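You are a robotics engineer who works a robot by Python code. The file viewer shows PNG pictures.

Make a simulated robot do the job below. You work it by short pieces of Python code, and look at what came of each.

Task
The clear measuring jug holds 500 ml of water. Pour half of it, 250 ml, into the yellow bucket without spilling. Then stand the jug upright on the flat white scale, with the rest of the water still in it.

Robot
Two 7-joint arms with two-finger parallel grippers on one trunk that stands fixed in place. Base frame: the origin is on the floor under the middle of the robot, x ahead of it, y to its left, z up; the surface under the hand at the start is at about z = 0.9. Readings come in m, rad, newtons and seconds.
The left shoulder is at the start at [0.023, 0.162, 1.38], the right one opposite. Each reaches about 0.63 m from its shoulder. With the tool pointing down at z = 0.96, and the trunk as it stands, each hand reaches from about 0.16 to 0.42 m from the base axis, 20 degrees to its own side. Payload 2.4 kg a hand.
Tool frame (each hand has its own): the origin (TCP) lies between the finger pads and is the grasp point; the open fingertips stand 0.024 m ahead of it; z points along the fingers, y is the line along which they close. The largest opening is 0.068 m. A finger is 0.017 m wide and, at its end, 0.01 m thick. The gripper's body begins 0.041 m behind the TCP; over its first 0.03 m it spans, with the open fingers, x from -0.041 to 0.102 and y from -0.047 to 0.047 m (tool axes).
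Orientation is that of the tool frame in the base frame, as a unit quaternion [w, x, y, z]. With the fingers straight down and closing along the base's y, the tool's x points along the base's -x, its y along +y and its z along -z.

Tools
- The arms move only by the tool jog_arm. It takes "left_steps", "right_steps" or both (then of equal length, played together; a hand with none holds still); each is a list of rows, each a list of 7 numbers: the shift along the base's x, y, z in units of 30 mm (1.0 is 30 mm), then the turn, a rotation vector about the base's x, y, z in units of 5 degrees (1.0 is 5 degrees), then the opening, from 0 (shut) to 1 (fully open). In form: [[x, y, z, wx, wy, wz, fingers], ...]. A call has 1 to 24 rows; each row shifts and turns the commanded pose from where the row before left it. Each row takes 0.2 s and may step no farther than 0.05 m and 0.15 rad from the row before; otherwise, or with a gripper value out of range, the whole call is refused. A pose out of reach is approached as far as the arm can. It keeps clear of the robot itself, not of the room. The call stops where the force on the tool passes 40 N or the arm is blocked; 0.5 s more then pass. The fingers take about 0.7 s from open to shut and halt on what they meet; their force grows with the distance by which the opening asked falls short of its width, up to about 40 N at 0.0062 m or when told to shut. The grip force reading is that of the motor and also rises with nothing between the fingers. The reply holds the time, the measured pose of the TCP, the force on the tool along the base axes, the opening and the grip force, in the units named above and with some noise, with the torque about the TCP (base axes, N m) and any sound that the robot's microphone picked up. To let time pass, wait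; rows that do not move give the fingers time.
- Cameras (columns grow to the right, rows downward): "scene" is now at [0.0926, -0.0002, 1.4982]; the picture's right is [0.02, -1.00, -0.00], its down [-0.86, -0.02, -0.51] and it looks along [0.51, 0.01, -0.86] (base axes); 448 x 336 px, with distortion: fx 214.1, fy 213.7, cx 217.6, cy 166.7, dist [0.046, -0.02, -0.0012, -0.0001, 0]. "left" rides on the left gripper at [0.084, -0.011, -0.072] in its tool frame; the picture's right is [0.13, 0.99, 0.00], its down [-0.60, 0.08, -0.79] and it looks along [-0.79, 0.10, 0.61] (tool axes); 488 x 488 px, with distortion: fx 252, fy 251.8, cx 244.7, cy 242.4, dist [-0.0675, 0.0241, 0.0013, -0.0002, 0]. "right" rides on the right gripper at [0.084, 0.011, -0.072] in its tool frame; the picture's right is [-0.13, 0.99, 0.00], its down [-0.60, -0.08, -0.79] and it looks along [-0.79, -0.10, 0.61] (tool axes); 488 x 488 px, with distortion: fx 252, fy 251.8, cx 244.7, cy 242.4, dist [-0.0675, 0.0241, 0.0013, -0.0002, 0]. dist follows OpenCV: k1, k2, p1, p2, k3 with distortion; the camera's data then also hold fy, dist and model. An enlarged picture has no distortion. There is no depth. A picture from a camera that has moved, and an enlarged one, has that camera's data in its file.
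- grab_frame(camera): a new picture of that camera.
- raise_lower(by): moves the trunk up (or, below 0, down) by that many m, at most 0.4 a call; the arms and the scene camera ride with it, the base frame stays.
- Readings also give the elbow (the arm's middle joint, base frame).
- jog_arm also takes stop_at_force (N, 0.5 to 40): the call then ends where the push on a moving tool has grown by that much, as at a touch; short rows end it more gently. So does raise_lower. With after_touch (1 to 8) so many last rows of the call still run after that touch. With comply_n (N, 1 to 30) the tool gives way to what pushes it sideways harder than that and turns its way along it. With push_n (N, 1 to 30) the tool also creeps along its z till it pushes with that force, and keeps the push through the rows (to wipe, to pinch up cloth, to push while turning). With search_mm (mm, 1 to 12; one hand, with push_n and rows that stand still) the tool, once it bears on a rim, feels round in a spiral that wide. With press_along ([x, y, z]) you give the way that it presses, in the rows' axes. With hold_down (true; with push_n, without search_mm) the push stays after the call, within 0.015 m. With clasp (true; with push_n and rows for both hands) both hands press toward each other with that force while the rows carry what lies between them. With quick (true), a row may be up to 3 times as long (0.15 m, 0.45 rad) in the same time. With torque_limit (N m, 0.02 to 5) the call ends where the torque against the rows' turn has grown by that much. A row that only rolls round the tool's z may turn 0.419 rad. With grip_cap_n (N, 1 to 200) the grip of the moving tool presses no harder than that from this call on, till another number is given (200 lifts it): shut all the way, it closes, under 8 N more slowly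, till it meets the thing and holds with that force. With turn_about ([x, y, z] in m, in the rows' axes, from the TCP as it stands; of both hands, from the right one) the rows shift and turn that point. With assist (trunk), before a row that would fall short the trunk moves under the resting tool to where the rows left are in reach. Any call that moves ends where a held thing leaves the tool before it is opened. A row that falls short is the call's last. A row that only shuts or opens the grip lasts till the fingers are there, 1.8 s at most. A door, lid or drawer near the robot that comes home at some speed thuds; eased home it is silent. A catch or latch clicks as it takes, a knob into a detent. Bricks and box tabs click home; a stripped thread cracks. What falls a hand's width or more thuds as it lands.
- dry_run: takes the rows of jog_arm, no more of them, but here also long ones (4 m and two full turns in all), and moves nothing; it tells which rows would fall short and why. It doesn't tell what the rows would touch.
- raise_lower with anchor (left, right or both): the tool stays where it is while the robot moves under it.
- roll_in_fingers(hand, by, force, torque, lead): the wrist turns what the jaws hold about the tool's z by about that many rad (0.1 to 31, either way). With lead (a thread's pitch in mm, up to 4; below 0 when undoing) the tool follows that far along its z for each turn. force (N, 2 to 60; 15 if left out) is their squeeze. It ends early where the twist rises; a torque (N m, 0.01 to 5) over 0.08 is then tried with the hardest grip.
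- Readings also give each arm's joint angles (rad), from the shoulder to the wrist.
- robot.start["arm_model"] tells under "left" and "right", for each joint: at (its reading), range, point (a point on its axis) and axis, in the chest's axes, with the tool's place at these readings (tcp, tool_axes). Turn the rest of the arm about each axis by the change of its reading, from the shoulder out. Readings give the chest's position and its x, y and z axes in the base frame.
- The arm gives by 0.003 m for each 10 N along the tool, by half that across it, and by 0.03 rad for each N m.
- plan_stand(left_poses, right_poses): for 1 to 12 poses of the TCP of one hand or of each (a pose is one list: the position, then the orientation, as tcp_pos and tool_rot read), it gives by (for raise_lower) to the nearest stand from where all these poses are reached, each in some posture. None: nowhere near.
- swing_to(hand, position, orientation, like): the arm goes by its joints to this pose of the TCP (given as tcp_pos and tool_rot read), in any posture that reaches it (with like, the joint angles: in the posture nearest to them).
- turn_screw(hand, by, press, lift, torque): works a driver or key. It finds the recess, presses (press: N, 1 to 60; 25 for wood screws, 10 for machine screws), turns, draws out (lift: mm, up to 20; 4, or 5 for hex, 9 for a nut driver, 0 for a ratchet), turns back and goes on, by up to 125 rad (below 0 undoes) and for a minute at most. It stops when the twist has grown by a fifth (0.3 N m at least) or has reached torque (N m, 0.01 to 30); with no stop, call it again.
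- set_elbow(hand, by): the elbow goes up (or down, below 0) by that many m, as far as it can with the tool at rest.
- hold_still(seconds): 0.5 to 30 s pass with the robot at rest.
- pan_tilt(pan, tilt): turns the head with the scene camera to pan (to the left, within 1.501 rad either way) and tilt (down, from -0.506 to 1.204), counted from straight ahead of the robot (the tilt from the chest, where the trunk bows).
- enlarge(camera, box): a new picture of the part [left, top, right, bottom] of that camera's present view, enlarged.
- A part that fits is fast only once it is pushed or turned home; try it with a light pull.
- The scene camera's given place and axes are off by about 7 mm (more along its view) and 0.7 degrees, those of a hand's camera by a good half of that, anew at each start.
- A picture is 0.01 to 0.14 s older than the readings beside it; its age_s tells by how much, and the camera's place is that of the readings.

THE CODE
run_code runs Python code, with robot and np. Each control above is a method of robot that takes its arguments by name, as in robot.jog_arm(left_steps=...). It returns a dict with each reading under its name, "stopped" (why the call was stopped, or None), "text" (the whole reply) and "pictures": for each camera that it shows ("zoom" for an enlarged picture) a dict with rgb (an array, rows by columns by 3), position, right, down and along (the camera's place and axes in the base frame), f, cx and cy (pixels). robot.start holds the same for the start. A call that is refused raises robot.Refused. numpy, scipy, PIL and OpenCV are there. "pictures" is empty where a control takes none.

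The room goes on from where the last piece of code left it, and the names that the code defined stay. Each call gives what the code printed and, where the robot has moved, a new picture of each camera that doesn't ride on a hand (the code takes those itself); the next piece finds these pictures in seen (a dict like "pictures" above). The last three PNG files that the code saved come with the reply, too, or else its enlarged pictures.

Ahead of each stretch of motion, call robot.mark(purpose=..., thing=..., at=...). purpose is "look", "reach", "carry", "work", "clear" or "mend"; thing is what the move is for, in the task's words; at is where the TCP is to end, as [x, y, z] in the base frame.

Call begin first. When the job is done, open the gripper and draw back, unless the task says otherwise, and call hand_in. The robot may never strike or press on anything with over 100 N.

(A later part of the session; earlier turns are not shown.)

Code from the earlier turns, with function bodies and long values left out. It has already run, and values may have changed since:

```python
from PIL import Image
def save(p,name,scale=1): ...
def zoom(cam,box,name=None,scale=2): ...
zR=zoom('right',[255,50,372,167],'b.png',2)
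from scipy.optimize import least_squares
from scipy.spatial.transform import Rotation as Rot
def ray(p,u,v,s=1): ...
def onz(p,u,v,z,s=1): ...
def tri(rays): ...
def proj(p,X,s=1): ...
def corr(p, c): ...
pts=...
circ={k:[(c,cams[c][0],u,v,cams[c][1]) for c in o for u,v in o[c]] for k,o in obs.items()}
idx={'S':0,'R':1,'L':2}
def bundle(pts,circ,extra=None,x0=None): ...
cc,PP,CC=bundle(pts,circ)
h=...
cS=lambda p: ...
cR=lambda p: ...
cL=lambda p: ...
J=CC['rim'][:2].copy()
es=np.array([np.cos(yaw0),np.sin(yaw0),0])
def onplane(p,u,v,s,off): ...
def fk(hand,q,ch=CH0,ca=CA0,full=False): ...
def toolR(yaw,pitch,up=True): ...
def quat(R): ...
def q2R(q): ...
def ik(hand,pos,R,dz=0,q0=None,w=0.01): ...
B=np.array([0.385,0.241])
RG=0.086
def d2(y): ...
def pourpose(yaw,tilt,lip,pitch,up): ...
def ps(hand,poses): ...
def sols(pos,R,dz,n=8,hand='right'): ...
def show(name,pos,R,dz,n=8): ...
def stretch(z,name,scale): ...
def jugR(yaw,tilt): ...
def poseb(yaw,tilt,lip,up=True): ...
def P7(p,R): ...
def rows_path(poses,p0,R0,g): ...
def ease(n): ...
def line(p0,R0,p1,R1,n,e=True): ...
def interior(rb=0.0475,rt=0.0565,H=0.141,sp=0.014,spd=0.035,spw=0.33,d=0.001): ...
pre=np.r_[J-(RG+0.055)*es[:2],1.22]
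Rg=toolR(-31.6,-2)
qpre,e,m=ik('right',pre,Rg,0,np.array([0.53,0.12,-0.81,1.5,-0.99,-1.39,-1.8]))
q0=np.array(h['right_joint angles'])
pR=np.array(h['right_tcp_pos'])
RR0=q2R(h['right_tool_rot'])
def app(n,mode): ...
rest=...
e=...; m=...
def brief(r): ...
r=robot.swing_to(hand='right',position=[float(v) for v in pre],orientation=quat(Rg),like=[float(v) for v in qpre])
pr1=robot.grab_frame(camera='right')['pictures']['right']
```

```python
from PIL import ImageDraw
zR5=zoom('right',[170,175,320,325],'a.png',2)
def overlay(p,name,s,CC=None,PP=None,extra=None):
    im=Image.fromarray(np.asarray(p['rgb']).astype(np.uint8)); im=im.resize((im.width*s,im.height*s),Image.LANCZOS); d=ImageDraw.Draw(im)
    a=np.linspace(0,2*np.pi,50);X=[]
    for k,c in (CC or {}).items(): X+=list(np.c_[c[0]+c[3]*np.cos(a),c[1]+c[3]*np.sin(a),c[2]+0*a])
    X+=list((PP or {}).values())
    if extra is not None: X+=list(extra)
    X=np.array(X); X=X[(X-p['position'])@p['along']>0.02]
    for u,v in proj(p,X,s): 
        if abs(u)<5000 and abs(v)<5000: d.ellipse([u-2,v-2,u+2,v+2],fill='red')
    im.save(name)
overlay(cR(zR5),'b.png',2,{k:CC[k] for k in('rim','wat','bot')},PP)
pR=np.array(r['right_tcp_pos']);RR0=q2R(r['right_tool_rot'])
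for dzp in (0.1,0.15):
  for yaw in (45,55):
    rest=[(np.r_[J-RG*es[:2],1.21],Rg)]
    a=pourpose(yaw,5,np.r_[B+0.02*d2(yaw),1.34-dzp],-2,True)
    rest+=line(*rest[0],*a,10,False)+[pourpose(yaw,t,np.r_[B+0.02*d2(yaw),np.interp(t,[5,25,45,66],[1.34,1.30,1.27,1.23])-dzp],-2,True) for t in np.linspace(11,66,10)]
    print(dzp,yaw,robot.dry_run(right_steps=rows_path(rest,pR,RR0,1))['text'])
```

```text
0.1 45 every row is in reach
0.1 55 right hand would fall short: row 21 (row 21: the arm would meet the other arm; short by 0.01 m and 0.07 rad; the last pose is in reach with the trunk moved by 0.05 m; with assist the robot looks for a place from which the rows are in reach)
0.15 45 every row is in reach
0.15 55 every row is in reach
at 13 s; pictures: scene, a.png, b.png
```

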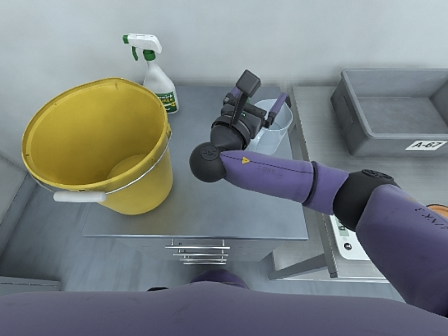

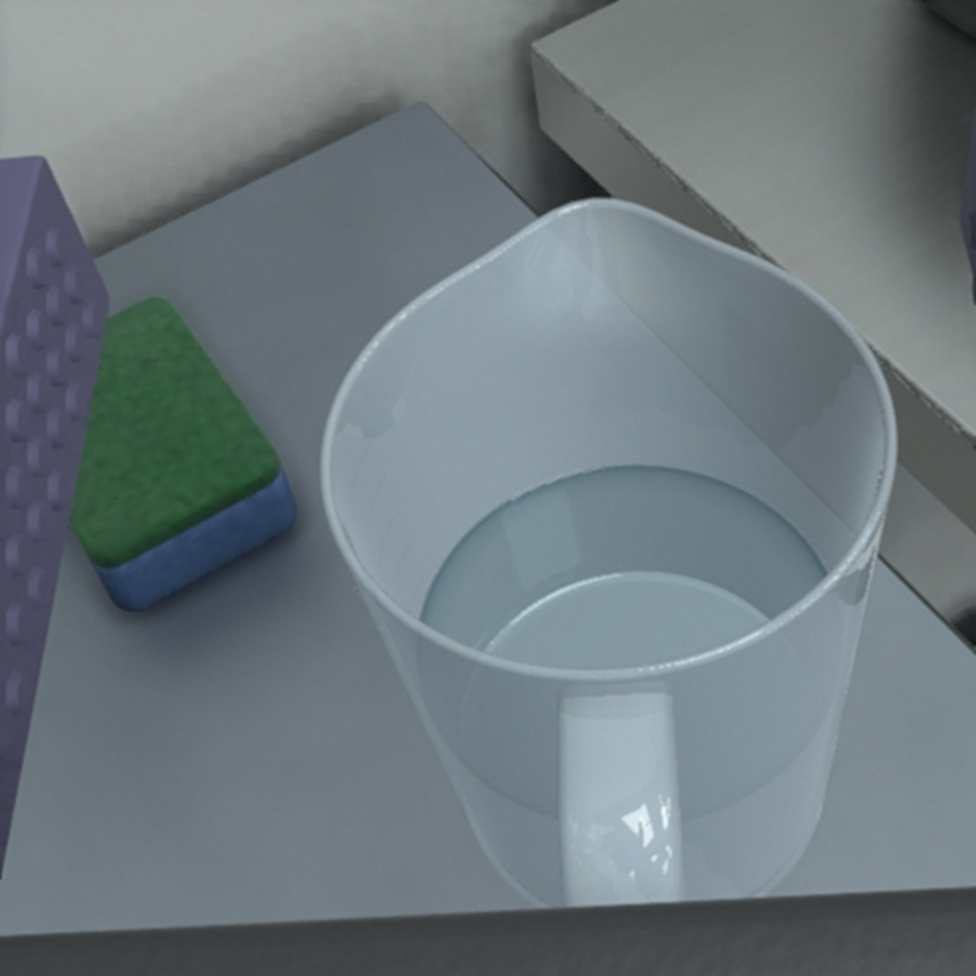

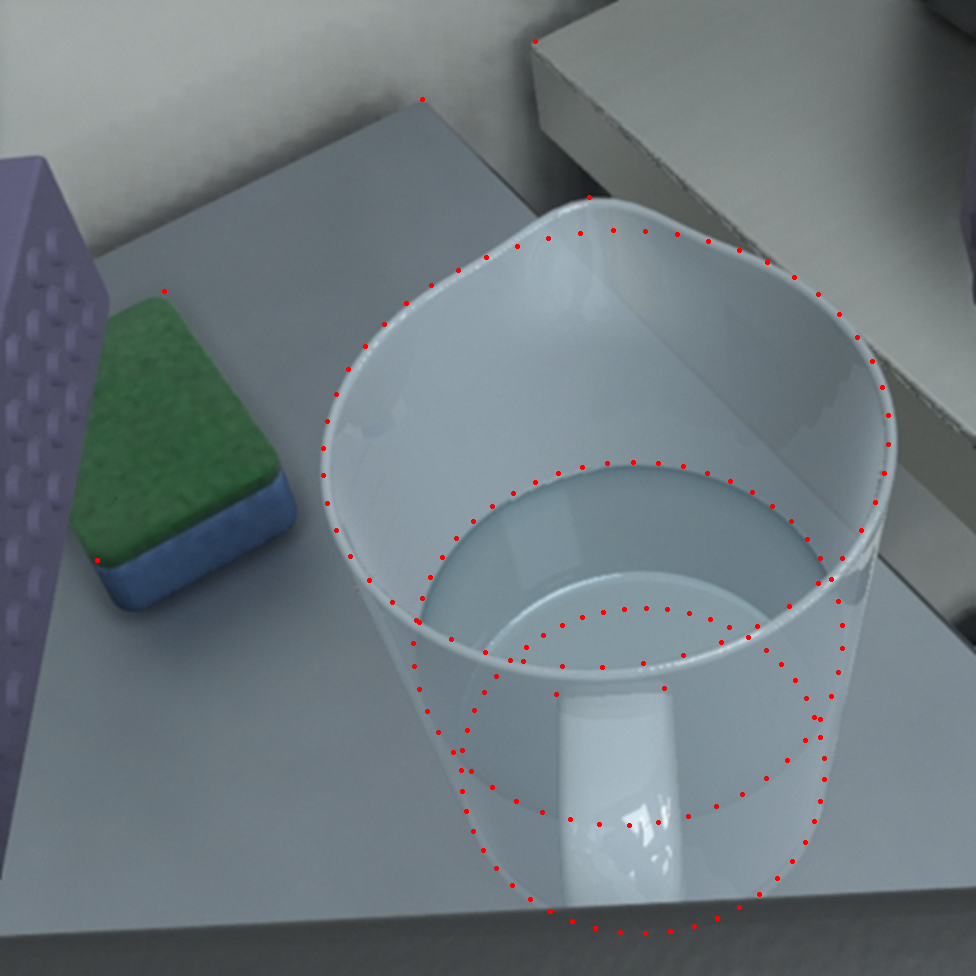

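```python
r=robot.raise_lower(by=-0.172); brief(r)
pr2=robot.grab_frame(camera='right')['pictures']['right']
zR6=zoom('right',[120,20,360,260],'a.png',2)
overlay(cR(zR6),'b.png',2,{k:CC[k] for k in('rim','wat','bot')},PP)
```

```text
{'stopped': None, 'clock': 15.3, 'left_tcp_pos': [0.3185, 0.0757, 1.3054], 'right_tcp_pos': [0.412, -0.0765, 1.0485], 'right_tool_rot': [0.195, 0.668, -0.189, 0.693], 'right_ft_force': [0.0, 0.1, 0.3], 'right_torque': [0.0, -0.01, 0.02], 'right_gripper_width': 0.068, 'right_grasp_force': 0.1, 'right_joint angles': [0.623, 0.211, -1.119, 1.77, -1.035, -1.731, -1.819], 'right_elbow': [0.1716, -0.1895, 1.0115], 'trunk travel left (down, up)': [-0.421, 0.429], 'chest position': [0.0187, 0.0012, 1.2083], 'chest axes': [[0.9983, 0.0, -0.059], [0.0, 1.0, -0.0005], [0.059, 0.0005, 0.9983]]}
at 15 s; pictures: scene, a.png, b.png
```

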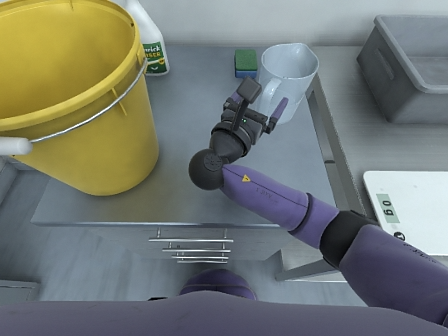

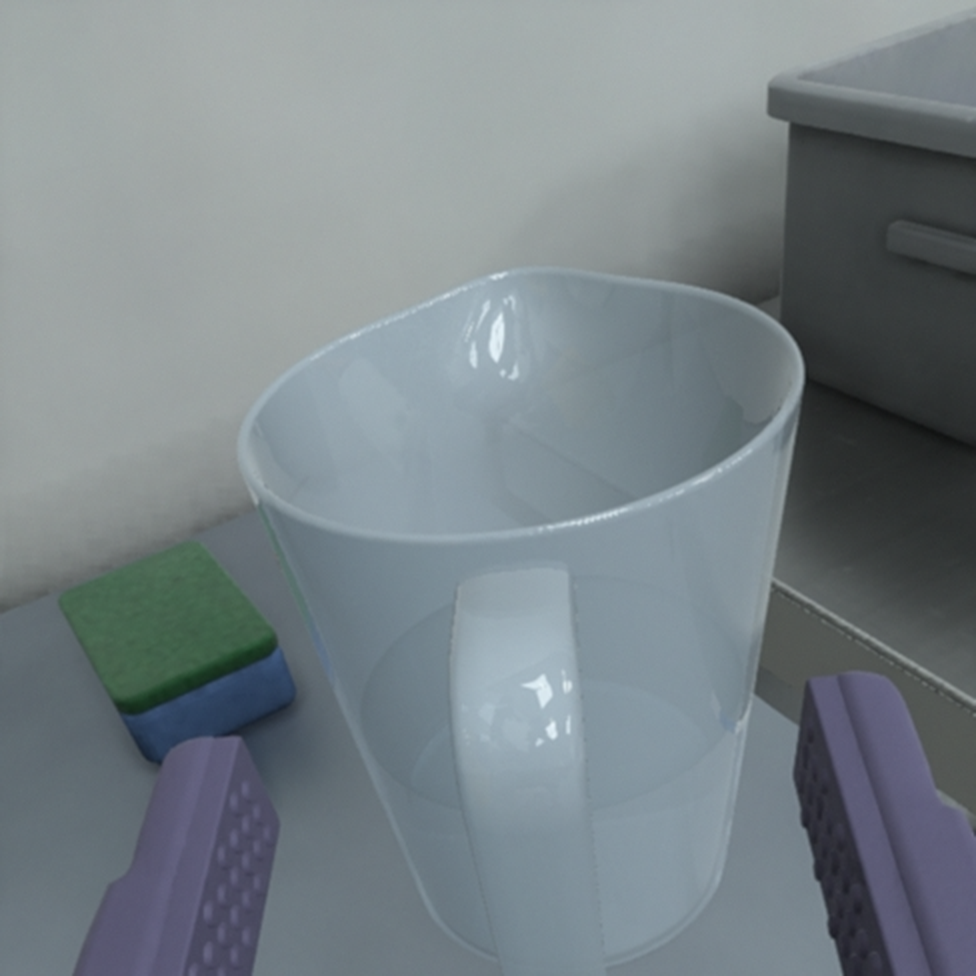

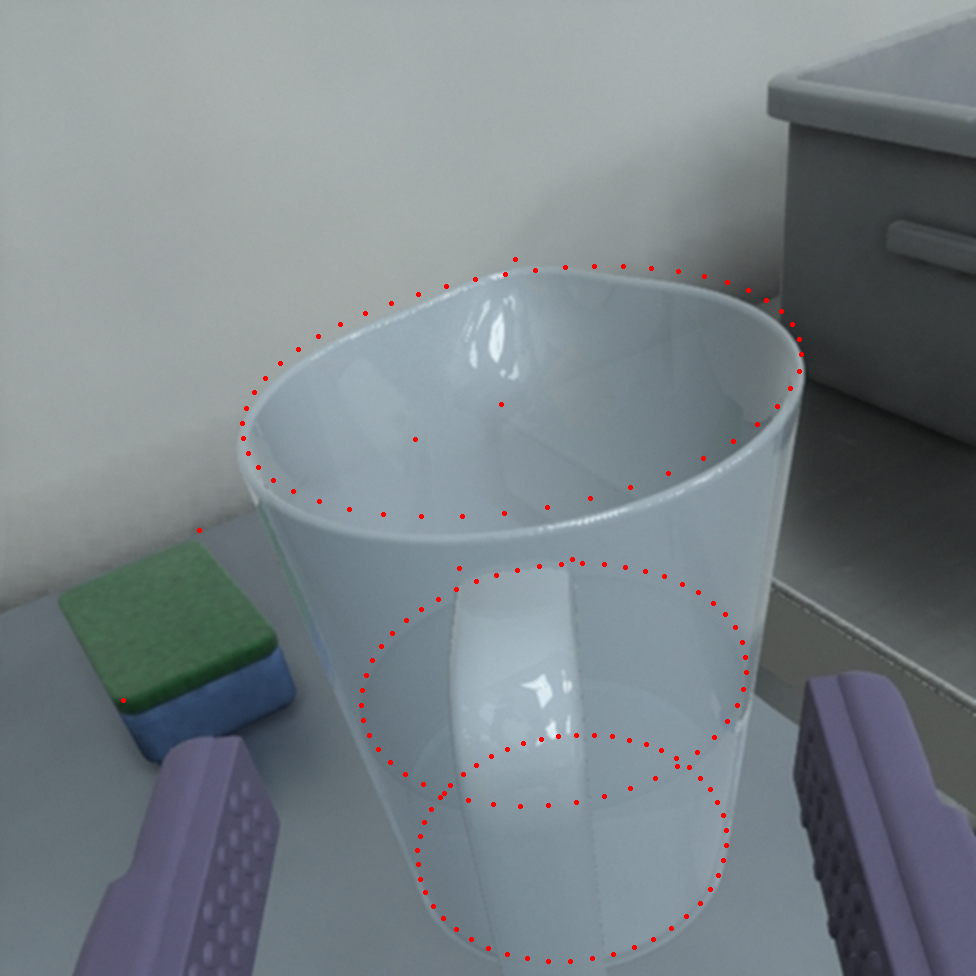

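```python
zS7=zoom('scene',[215,35,335,125],'a.png',3)
pl2=robot.grab_frame(camera='left')['pictures']['left']; save(pl2,'b.png',2)
pT=np.array(r['right_tcp_pos']);RT=q2R(r['right_tool_rot'])
tips=[pT+RT@np.array([x,y,0.024]) for y in(-0.034,0.034) for x in (0.0085,-0.0085)]
print(proj(zR6,tips,2),proj(cR(zR6),tips,2))
```

```text
[[237.8729 704.2707]
 [280.1243 797.7327]
 [789.9568 646.7897]
 [777.3126 751.2494]] [[252.6568 734.9078]
 [291.4282 821.6028]
 [776.6619 682.7837]
 [765.8347 779.0263]]
at 15 s; pictures: a.png, b.png
```

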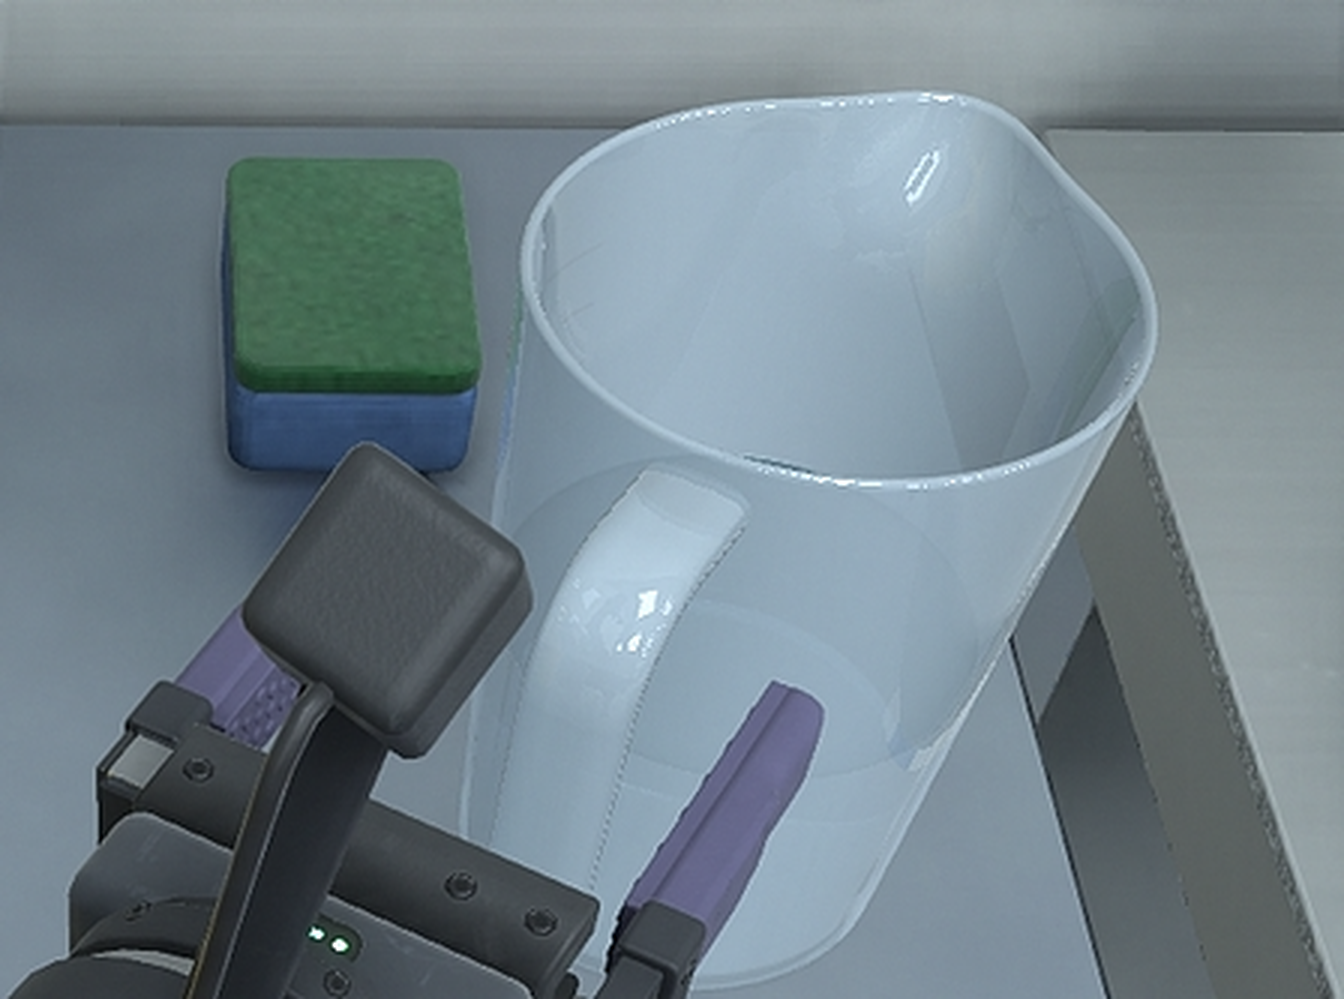

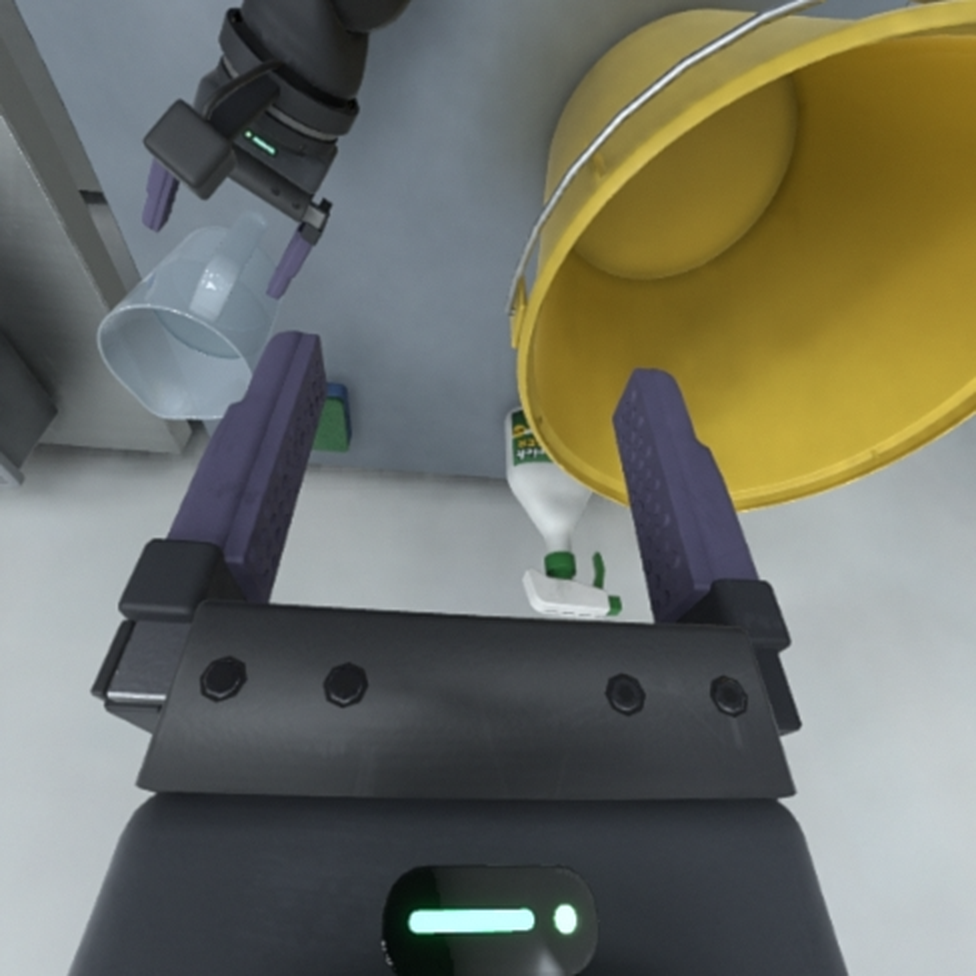

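```python
zL7=zoom('left',[40,85,170,215],'a.png',2)
pts['sidecorner']+=[('R',zR5,532,45,2),('S',zS7,1048,130,3)]
pts['tabcorner']+=[('R',zR5,423,100,2)]
pts['hl']+=[('R',zR5,562,697,2),('R',zR6,458,584,2),('S',zS7,645,468,3)]
pts['hr']+=[('R',zR5,669,694,2),('R',zR6,569,567,2),('S',zS7,747,505,3)]
pts['a1']+=[('R',pr1,907,378,2)]
pts['lab']+=[('R',pr1,104,590,2)]; pts['new']+=[('R',pr1,137,628,2)]
circ['rim']+=[('R',zR5,u,v,2) for u,v in [(326,470),(345,390),(400,318),(345,550),(420,628),(510,666),(600,677),(700,660),(790,615),(860,545),(891,440),(870,360),(820,297)]]+[('R',zR6,u,v,2) for u,v in [(244,445),(275,385),(265,495),(340,529),(450,539),(560,526),(680,490),(770,432),(800,375),(770,320)]]+[('S',zS7,u,v,3) for u,v in [(527,260),(560,180),(620,137),(555,345),(640,420),(760,468),(900,485),(1030,462),(1120,400),(1152,320)]]
circ['wat']+=[('R',zR5,u,v,2) for u,v in [(422,618),(455,545),(530,488),(630,465),(730,485),(800,535),(826,572)]]
circ['bot']+=[('R',zR6,u,v,2) for u,v in [(440,922),(490,959),(620,961),(680,933),(718,885)]]
def bundle2():
    pk=list(pts);ck=list(circ)
    x0=np.concatenate([cc.ravel(),np.ravel([PP[k] for k in pk]),np.ravel([CC[k] for k in ck]),[0.0075,0.035,0.024]])
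    def f(x):
        c_=x[:18].reshape(3,6);P=x[18:18+3*len(pk)].reshape(-1,3);C=x[18+3*len(pk):-3].reshape(-1,4);T=x[-3:]
        r=list(c_[0]/np.array([.004,.004,.007,.007,.007,.007]))+list(c_[1]/np.array([.0025,.0025,.004,.004,.004,.004]))+list(c_[2]/np.array([.0025,.0025,.004,.004,.004,.004]))
        r+=list((T-[0.008,0.0345,0.024])/[0.001,0.0007,0.0007])
        cache={}
        def cp(c,p):
            if id(p) not in cache: cache[id(p)]=corr(p,c_[idx[c]])
            return cache[id(p)]
        for k,X in zip(pk,P):
            for c,p,u,v,s in pts[k]:
                e=(proj(cp(c,p),X,s)[0]-[u,v])/s/p['f']; r+=list(e/0.0025)
        for c,p,u,v,s,sg in tipobs:
            e=(proj(cp(c,p),pT+RT@(T*sg),s)[0]-[u,v])/s/p['f']; r+=list(e/0.003)
        for k,X in zip(ck,C):
            for c,p,u,v,s in circ[k]:
                r.append((np.linalg.norm(onz(cp(c,p),u,v,X[2],s)[:2]-X[:2])-X[3])/(0.003 if k in('brim','bbot','bin') else 0.001))
        Pd=dict(zip(pk,P));Cd=dict(zip(ck,C))
        for k in('wat','bot'): r+=list((Cd[k][:2]-Cd['rim'][:2])/0.0003)
        r+=list((Cd['brim'][:2]-Cd['bbot'][:2])/0.002)
        r.append((Pd['tabcorner'][2]-Cd['bot'][2]+0.002)/0.002); r.append((Cd['bbot'][2]-Cd['bot'][2])/0.004)
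        return np.array(r)
    s=least_squares(f,x0,loss='soft_l1',x_scale=0.01,max_nfev=25)
    x=s.x;c_=x[:18].reshape(3,6);P=x[18:18+3*len(pk)].reshape(-1,3);C=x[18+3*len(pk):-3].reshape(-1,4)
    print('rms',np.sqrt(np.mean(s.fun**2)),x[-3:]);print(c_)
    for k,X in zip(pk,P):print(k,X)
    for k,X in zip(ck,C):print(k,X)
    return c_,dict(zip(pk,P)),dict(zip(ck,C))
tipobs=[('R',zR6,241,739,2,[1,-1,1]),('R',zR6,279,823,2,[-1,-1,1]),('R',zR6,808,680,2,[1,1,1]),('R',zR6,794,778,2,[-1,1,1]),('S',zS7,774,682,3,[1,1,1]),('L',pl2,158,231,2,[1,1,1]),('L',pl2,266,292,2,[1,-1,1])]
cc,PP,CC=bundle2()
overlay(cR(zR6),'b.png',2,{k:CC[k] for k in('rim','wat','bot')},PP,tips)
```

```text
rms 0.5666404674012048 [0.0081 0.0352 0.0242]
[[ 0.007  -0.0028 -0.0007 -0.0028  0.0011  0.0048]
 [-0.001  -0.0037 -0.0005  0.0025 -0.0015  0.0011]
 [ 0.0001  0.0009  0.0089 -0.0039  0.0062  0.0011]]
sidecorner [ 0.8361 -0.3035  0.8989]
tabcorner [ 0.834  -0.2491  0.8991]
sp1 [ 0.7641 -0.1129  0.9303]
sp2 [ 0.6753 -0.0502  0.9258]
lab [0.6862 0.1567 0.9986]
new [0.6815 0.1651 0.9456]
rib1 [0.4571 0.1288 1.1518]
rib2 [0.5289 0.2457 1.1534]
rib3 [0.4548 0.3608 1.1547]
rib4 [0.3202 0.3611 1.1532]
piv [0.3895 0.1001 1.144 ]
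a1 [ 0.4914 -0.5781  0.9434]
a2 [ 0.4907 -0.6675  0.9427]
scalecorner [ 0.3423 -0.5212  0.9137]
hend [ 0.4592 -0.1029  0.9313]
hl [ 0.495  -0.112   1.0358]
hr [ 0.4838 -0.1293  1.0366]
spout [ 0.5998 -0.1895  1.044 ]
rim [ 0.5387 -0.1518  1.0447  0.0589]
wat [ 0.5387 -0.1519  0.9675  0.0523]
bot [ 0.5388 -0.1518  0.9007  0.0498]
bin [ 0.5385 -0.1515  0.9252  0.0468]
brim [0.3893 0.2449 1.1611 0.1397]
bbot [0.3887 0.2447 0.8998 0.1029]
at 15 s; pictures: a.png, b.png
```

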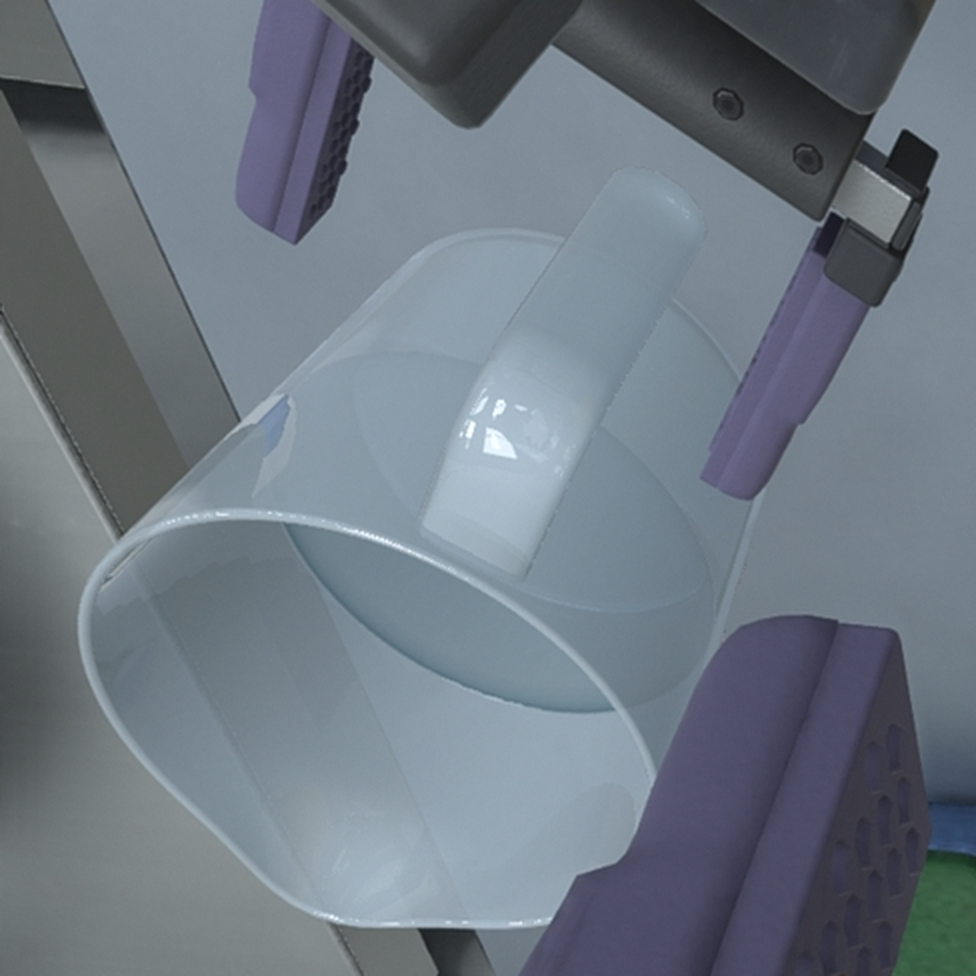

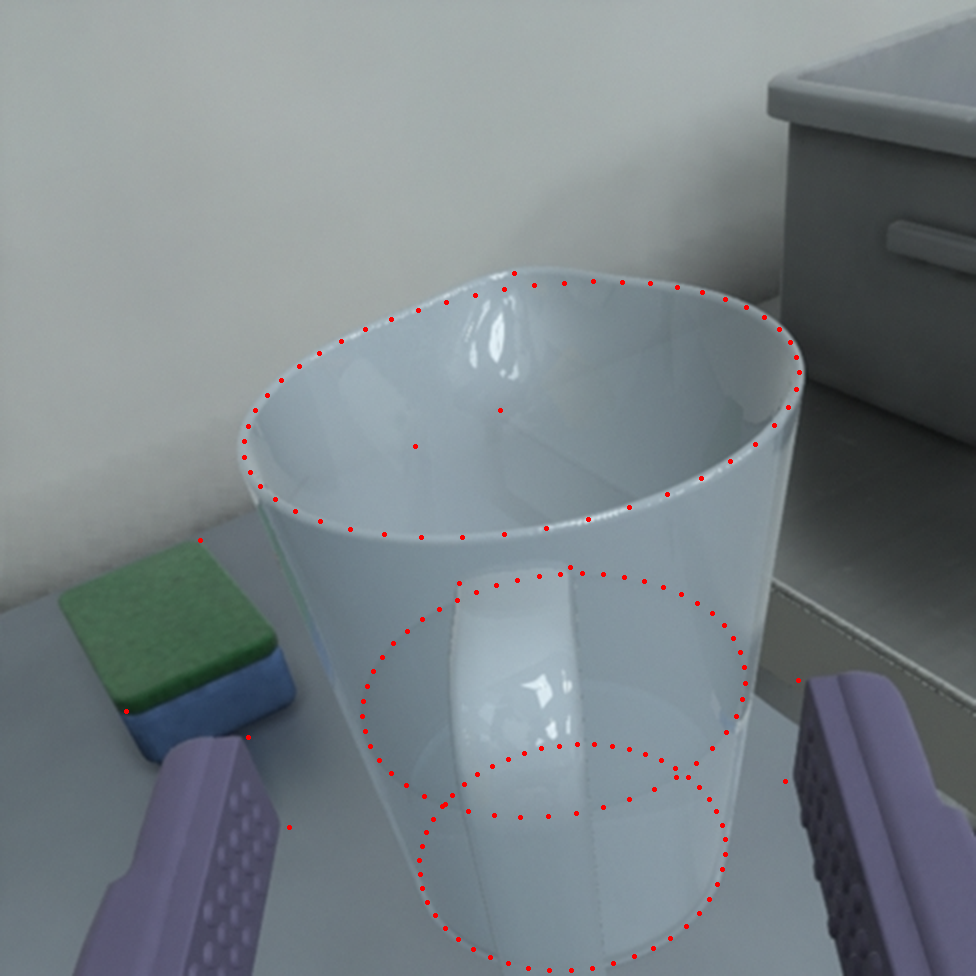

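```python
J=CC['rim'][:2].copy(); B=CC['brim'][:2].copy(); yaw0=np.radians(-31.8)
es=np.array([np.cos(yaw0),np.sin(yaw0),0]); et=np.array([-np.sin(yaw0),np.cos(yaw0),0])
print('right edge',np.array([onplane(cR(zR),u,v,2,-0.0095) for u,v in [(567,402),(620,325),(660,255),(672,215),(668,192),(630,148),(585,90)]]).T)
print('left edge',np.array([onplane(cR(zR),u,v,2,0.0095) for u,v in [(650,447),(700,380),(745,305),(767,240),(755,192),(700,130),(640,68)]]).T)
h=robot.hold_still(seconds=15); F_empty=np.array(h['right_mean force']); print(F_empty,h['left_mean force'])
```

```text
right edge [[-0.0576 -0.0739 -0.0866 -0.0921 -0.0936 -0.0921 -0.0907]
 [ 1.033   1.0343  1.0319  1.0261  1.0181  0.9882  0.9467]]
left edge [[-0.059  -0.0736 -0.0875 -0.0968 -0.0998 -0.0982 -0.0956]
 [ 1.0387  1.04    1.0374  1.0288  1.0113  0.9696  0.9191]]
[ 0.03 -0.03  0.01] [-0.01, 0.12, 0.02]
at 30 s; pictures: scene
```

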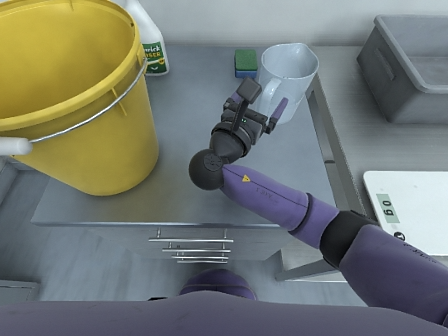

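```python
def cur(r): return np.array(r['right_tcp_pos']),q2R(r['right_tool_rot'])
p0,R0=cur(h)
pg=np.r_[J-0.086*es[:2],1.031]; Rg=toolR(-31.8,-1)
robot.mark(purpose='reach',thing='clear measuring jug',at=[float(v) for v in pg])
r=robot.jog_arm(right_steps=rows_path(line(p0,R0,pg,Rg,8),p0,R0,np.linspace(0.95,0.5,8))); brief(r); print(pg)
zR8=zoom('right',[130,90,370,330],'a.png',2)
zL8=zoom('left',[60,90,170,200],'b.png',2)
```

```text
{'stopped': None, 'clock': 32.1, 'left_tcp_pos': [0.3191, 0.0754, 1.3033], 'right_tcp_pos': [0.4659, -0.1068, 1.0298], 'right_tool_rot': [0.197, 0.674, -0.19, 0.686], 'right_ft_force': [0.1, 0.6, -0.6], 'right_torque': [-0.01, 0.0, 0.0], 'right_gripper_width': 0.0342, 'right_grasp_force': 0.0, 'right_joint angles': [0.689, 0.234, -1.038, 1.546, -0.935, -1.548, -1.693], 'right_elbow': [0.1849, -0.1933, 1.0235], 'trunk travel left (down, up)': [-0.421, 0.429], 'chest position': [0.0192, 0.0009, 1.2082], 'chest axes': [[0.9982, 0.0, -0.0595], [0.0, 1.0, -0.0002], [0.0595, 0.0002, 0.9982]]}
[ 0.4657 -0.1065  1.031 ]
at 32 s; pictures: scene, a.png, b.png
```

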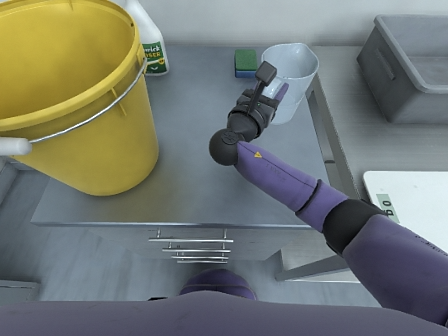

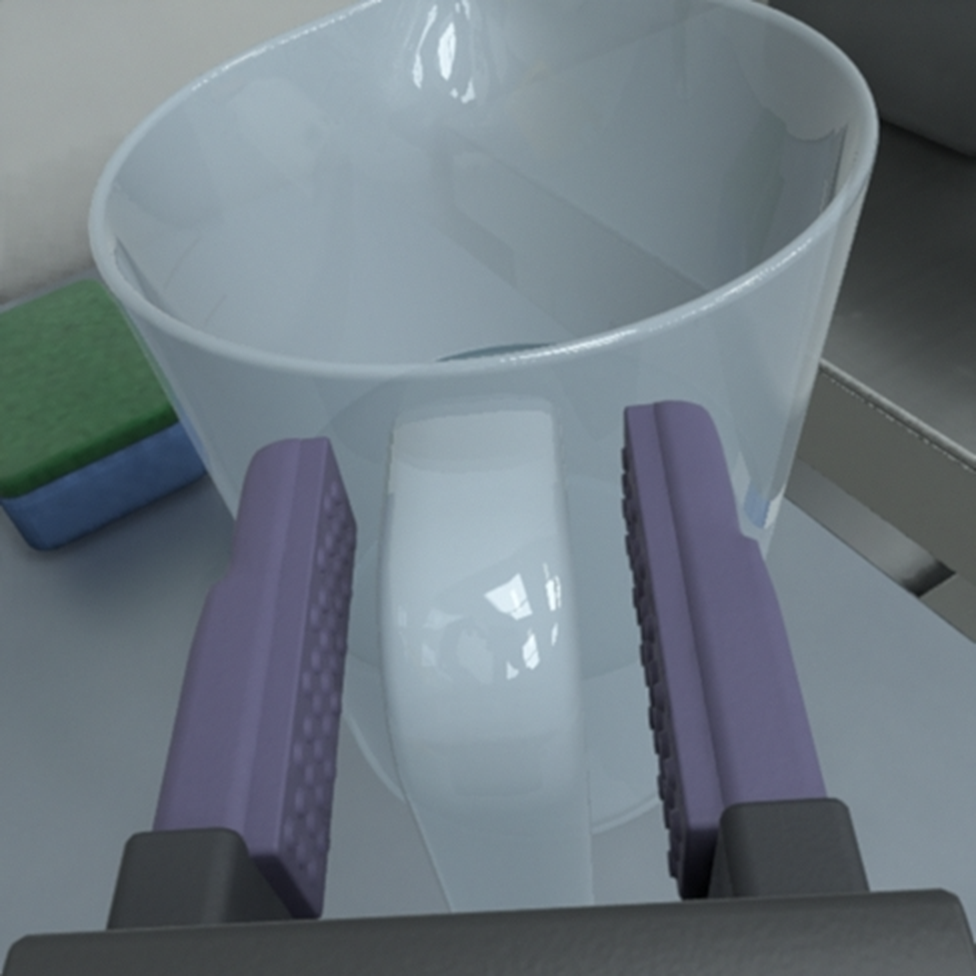

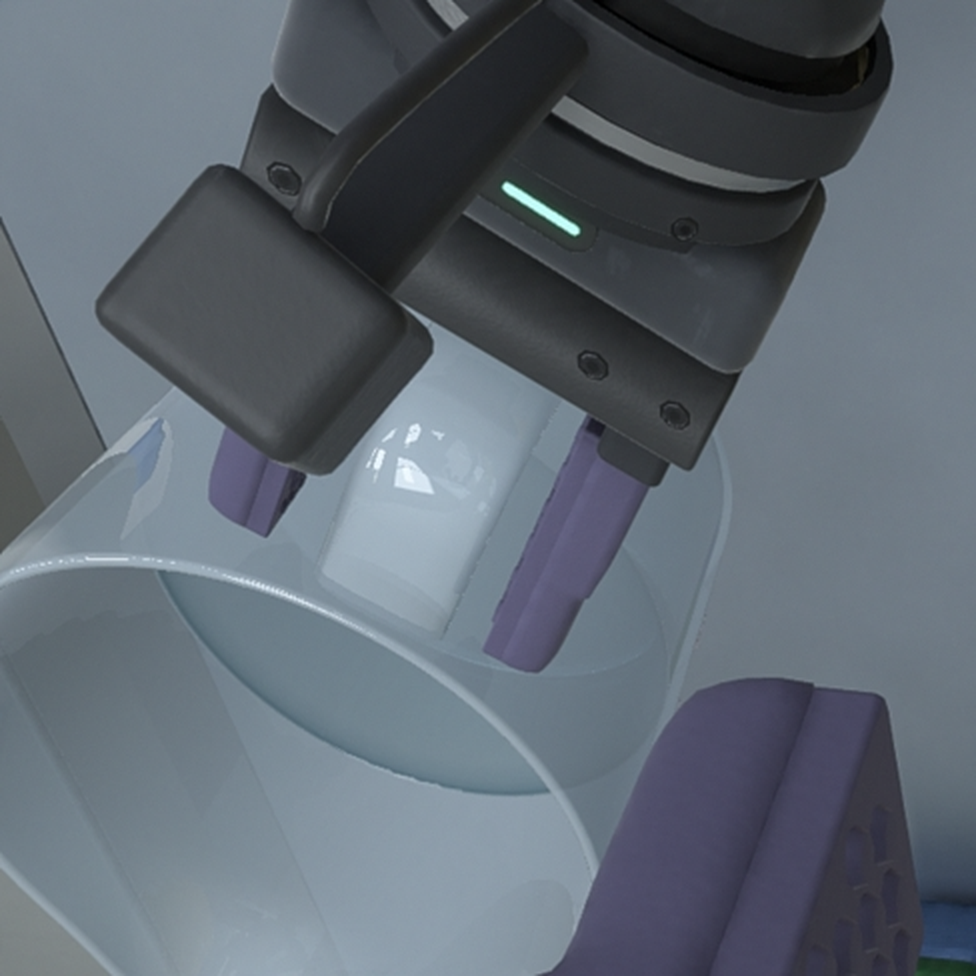

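```python
r=robot.jog_arm(right_steps=[[0,0,0,0,0,0,0]]); brief(r)
rgrip=r
zG0=zoom('right',[120,60,380,320],'a.png',2)
assert 0.012<r['right_gripper_width']<0.026
robot.mark(purpose='carry',thing='clear measuring jug',at=[0.31,0.14,1.33])
r=robot.jog_arm(right_steps=[[0,0,z,0,0,0,0] for z in (0.06,0.12,0.2,0.25,0.22,0.15)]); brief(r)
zG1=zoom('right',[120,60,380,320],'b.png',2)
```

```text
{'stopped': None, 'clock': 32.6, 'left_tcp_pos': [0.319, 0.0753, 1.3034], 'right_tcp_pos': [0.466, -0.1066, 1.0298], 'right_tool_rot': [0.198, 0.674, -0.191, 0.686], 'right_ft_force': [-1.3, 0.5, -0.4], 'right_mean force': [-0.68, -0.17, -0.11], 'right_torque': [-0.01, -0.05, -0.05], 'right_gripper_width': 0.022, 'right_grasp_force': 39.9, 'right_joint angles': [0.689, 0.232, -1.038, 1.543, -0.935, -1.548, -1.691], 'right_elbow': [0.1878, -0.1966, 1.0231], 'trunk travel left (down, up)': [-0.421, 0.429], 'chest position': [0.0189, 0.0008, 1.2082], 'chest axes': [[0.9982, 0.0, -0.0592], [0.0, 1.0, -0.0002], [0.0592, 0.0002, 0.9982]]}
{'stopped': None, 'clock': 34.5, 'left_tcp_pos': [0.319, 0.0756, 1.3035], 'right_tcp_pos': [0.4665, -0.1048, 1.0621], 'right_tool_rot': [0.195, 0.674, -0.193, 0.686], 'right_ft_force': [-0.7, 0.0, -6.5], 'right_torque': [0.31, 0.45, 0.01], 'right_gripper_width': 0.022, 'right_grasp_force': 39.8, 'right_joint angles': [0.724, 0.243, -1.005, 1.644, -0.897, -1.581, -1.796], 'right_elbow': [0.1949, -0.1961, 1.0296], 'trunk travel left (down, up)': [-0.421, 0.429], 'chest position': [0.0206, -0.0003, 1.2085], 'chest axes': [[0.9982, 0.0, -0.0604], [0.0, 1.0, 0.0001], [0.0604, -0.0001, 0.9982]]}
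at 34 s; pictures: scene, a.png, b.png
```

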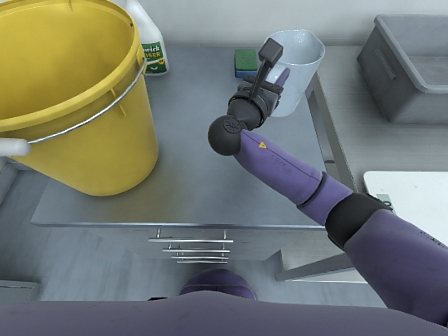

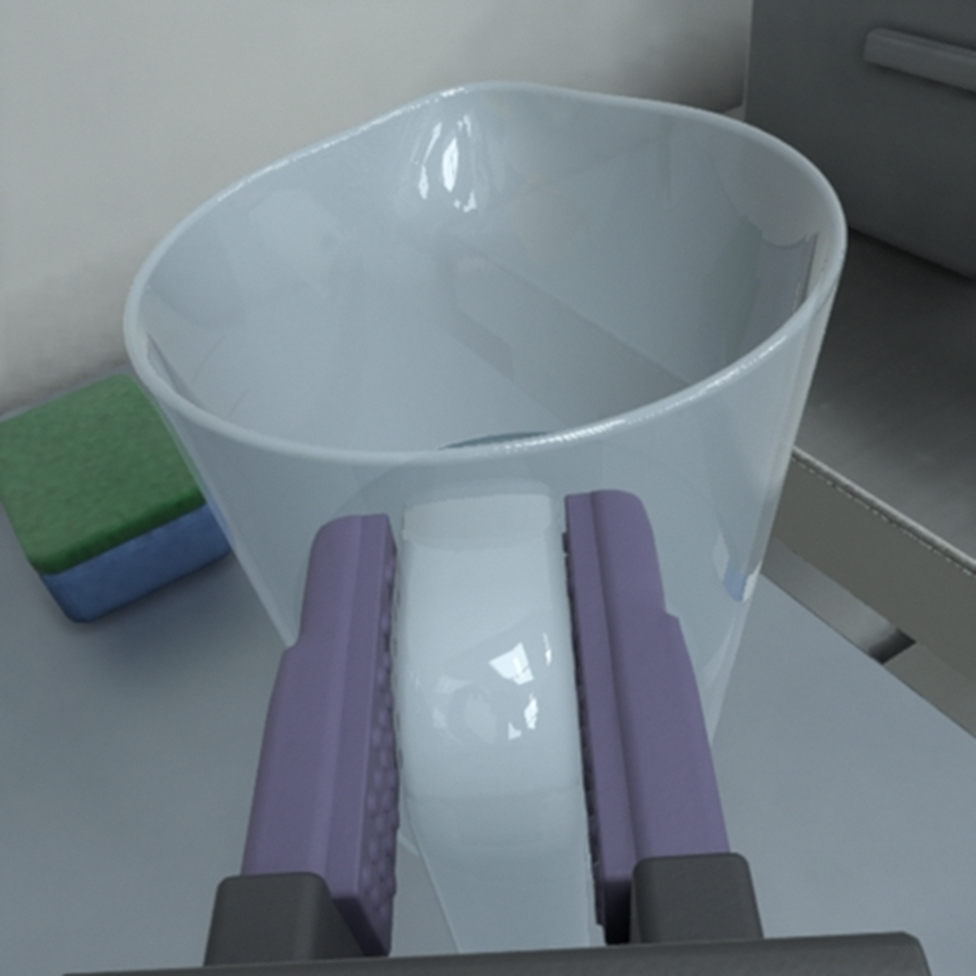

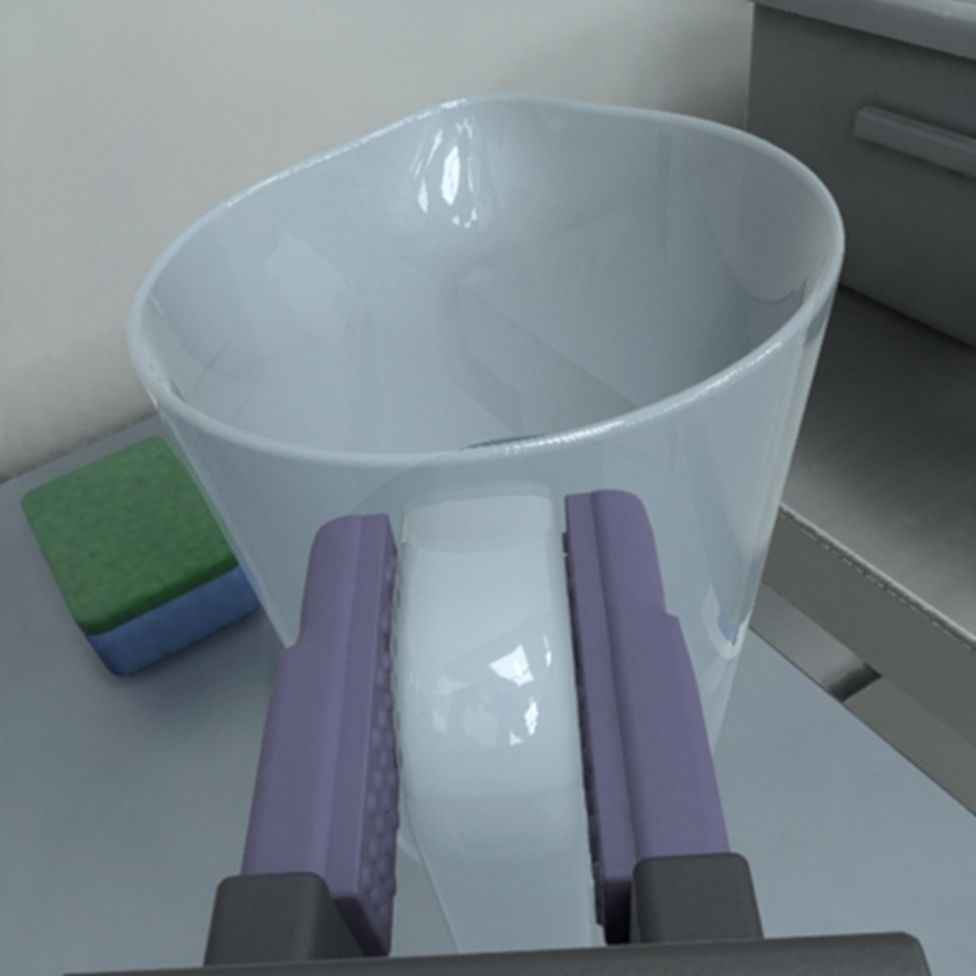

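```python
h=robot.hold_still(seconds=4); F1=np.array(h['right_mean force']); print(F1)
zG2=zoom('right',[120,60,380,320],'a.png',2)
```

```text
[ 0.11 -0.18 -6.6 ]
at 38 s; pictures: scene, a.png
```

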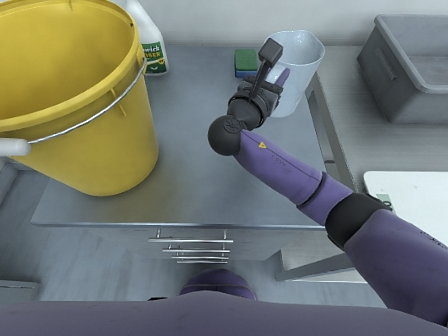

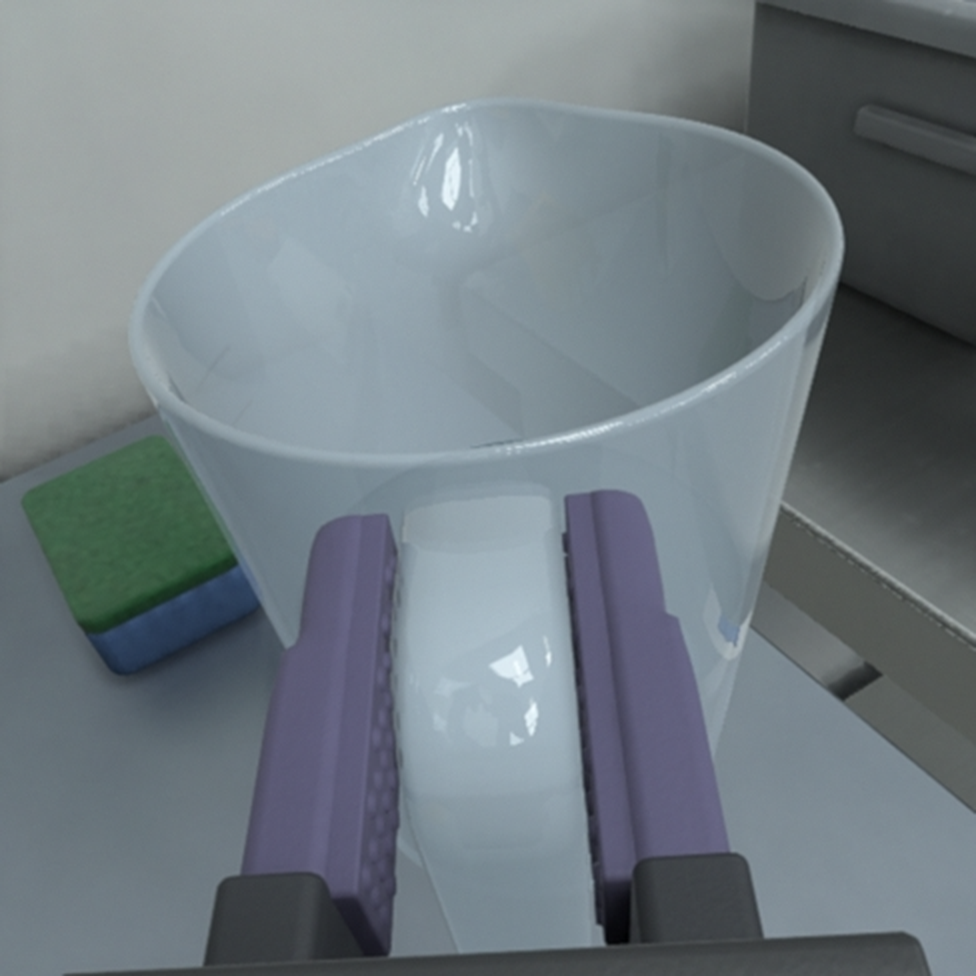

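```python
r=robot.raise_lower(by=0.31); brief(r)
zG3=zoom('right',[120,60,380,320],'a.png',2)
```

```text
{'stopped': None, 'clock': 42.6, 'left_tcp_pos': [0.3204, 0.0745, 1.6142], 'right_tcp_pos': [0.4673, -0.1058, 1.3693], 'right_tool_rot': [0.194, 0.675, -0.193, 0.685], 'right_ft_force': [0.0, 0.2, -6.8], 'right_torque': [0.22, 0.42, -0.02], 'right_gripper_width': 0.022, 'right_grasp_force': 39.6, 'right_joint angles': [0.597, 0.15, -0.85, 1.569, -1.0, -1.438, -1.845], 'right_elbow': [0.169, -0.1798, 1.3287], 'trunk travel left (down, up)': [-0.731, 0.119], 'chest position': [0.007, 0.0005, 1.5178], 'chest axes': [[1.0, 0.0, -0.0068], [0.0, 1.0, -0.0002], [0.0068, 0.0002, 1.0]]}
at 43 s; pictures: scene, a.png
```

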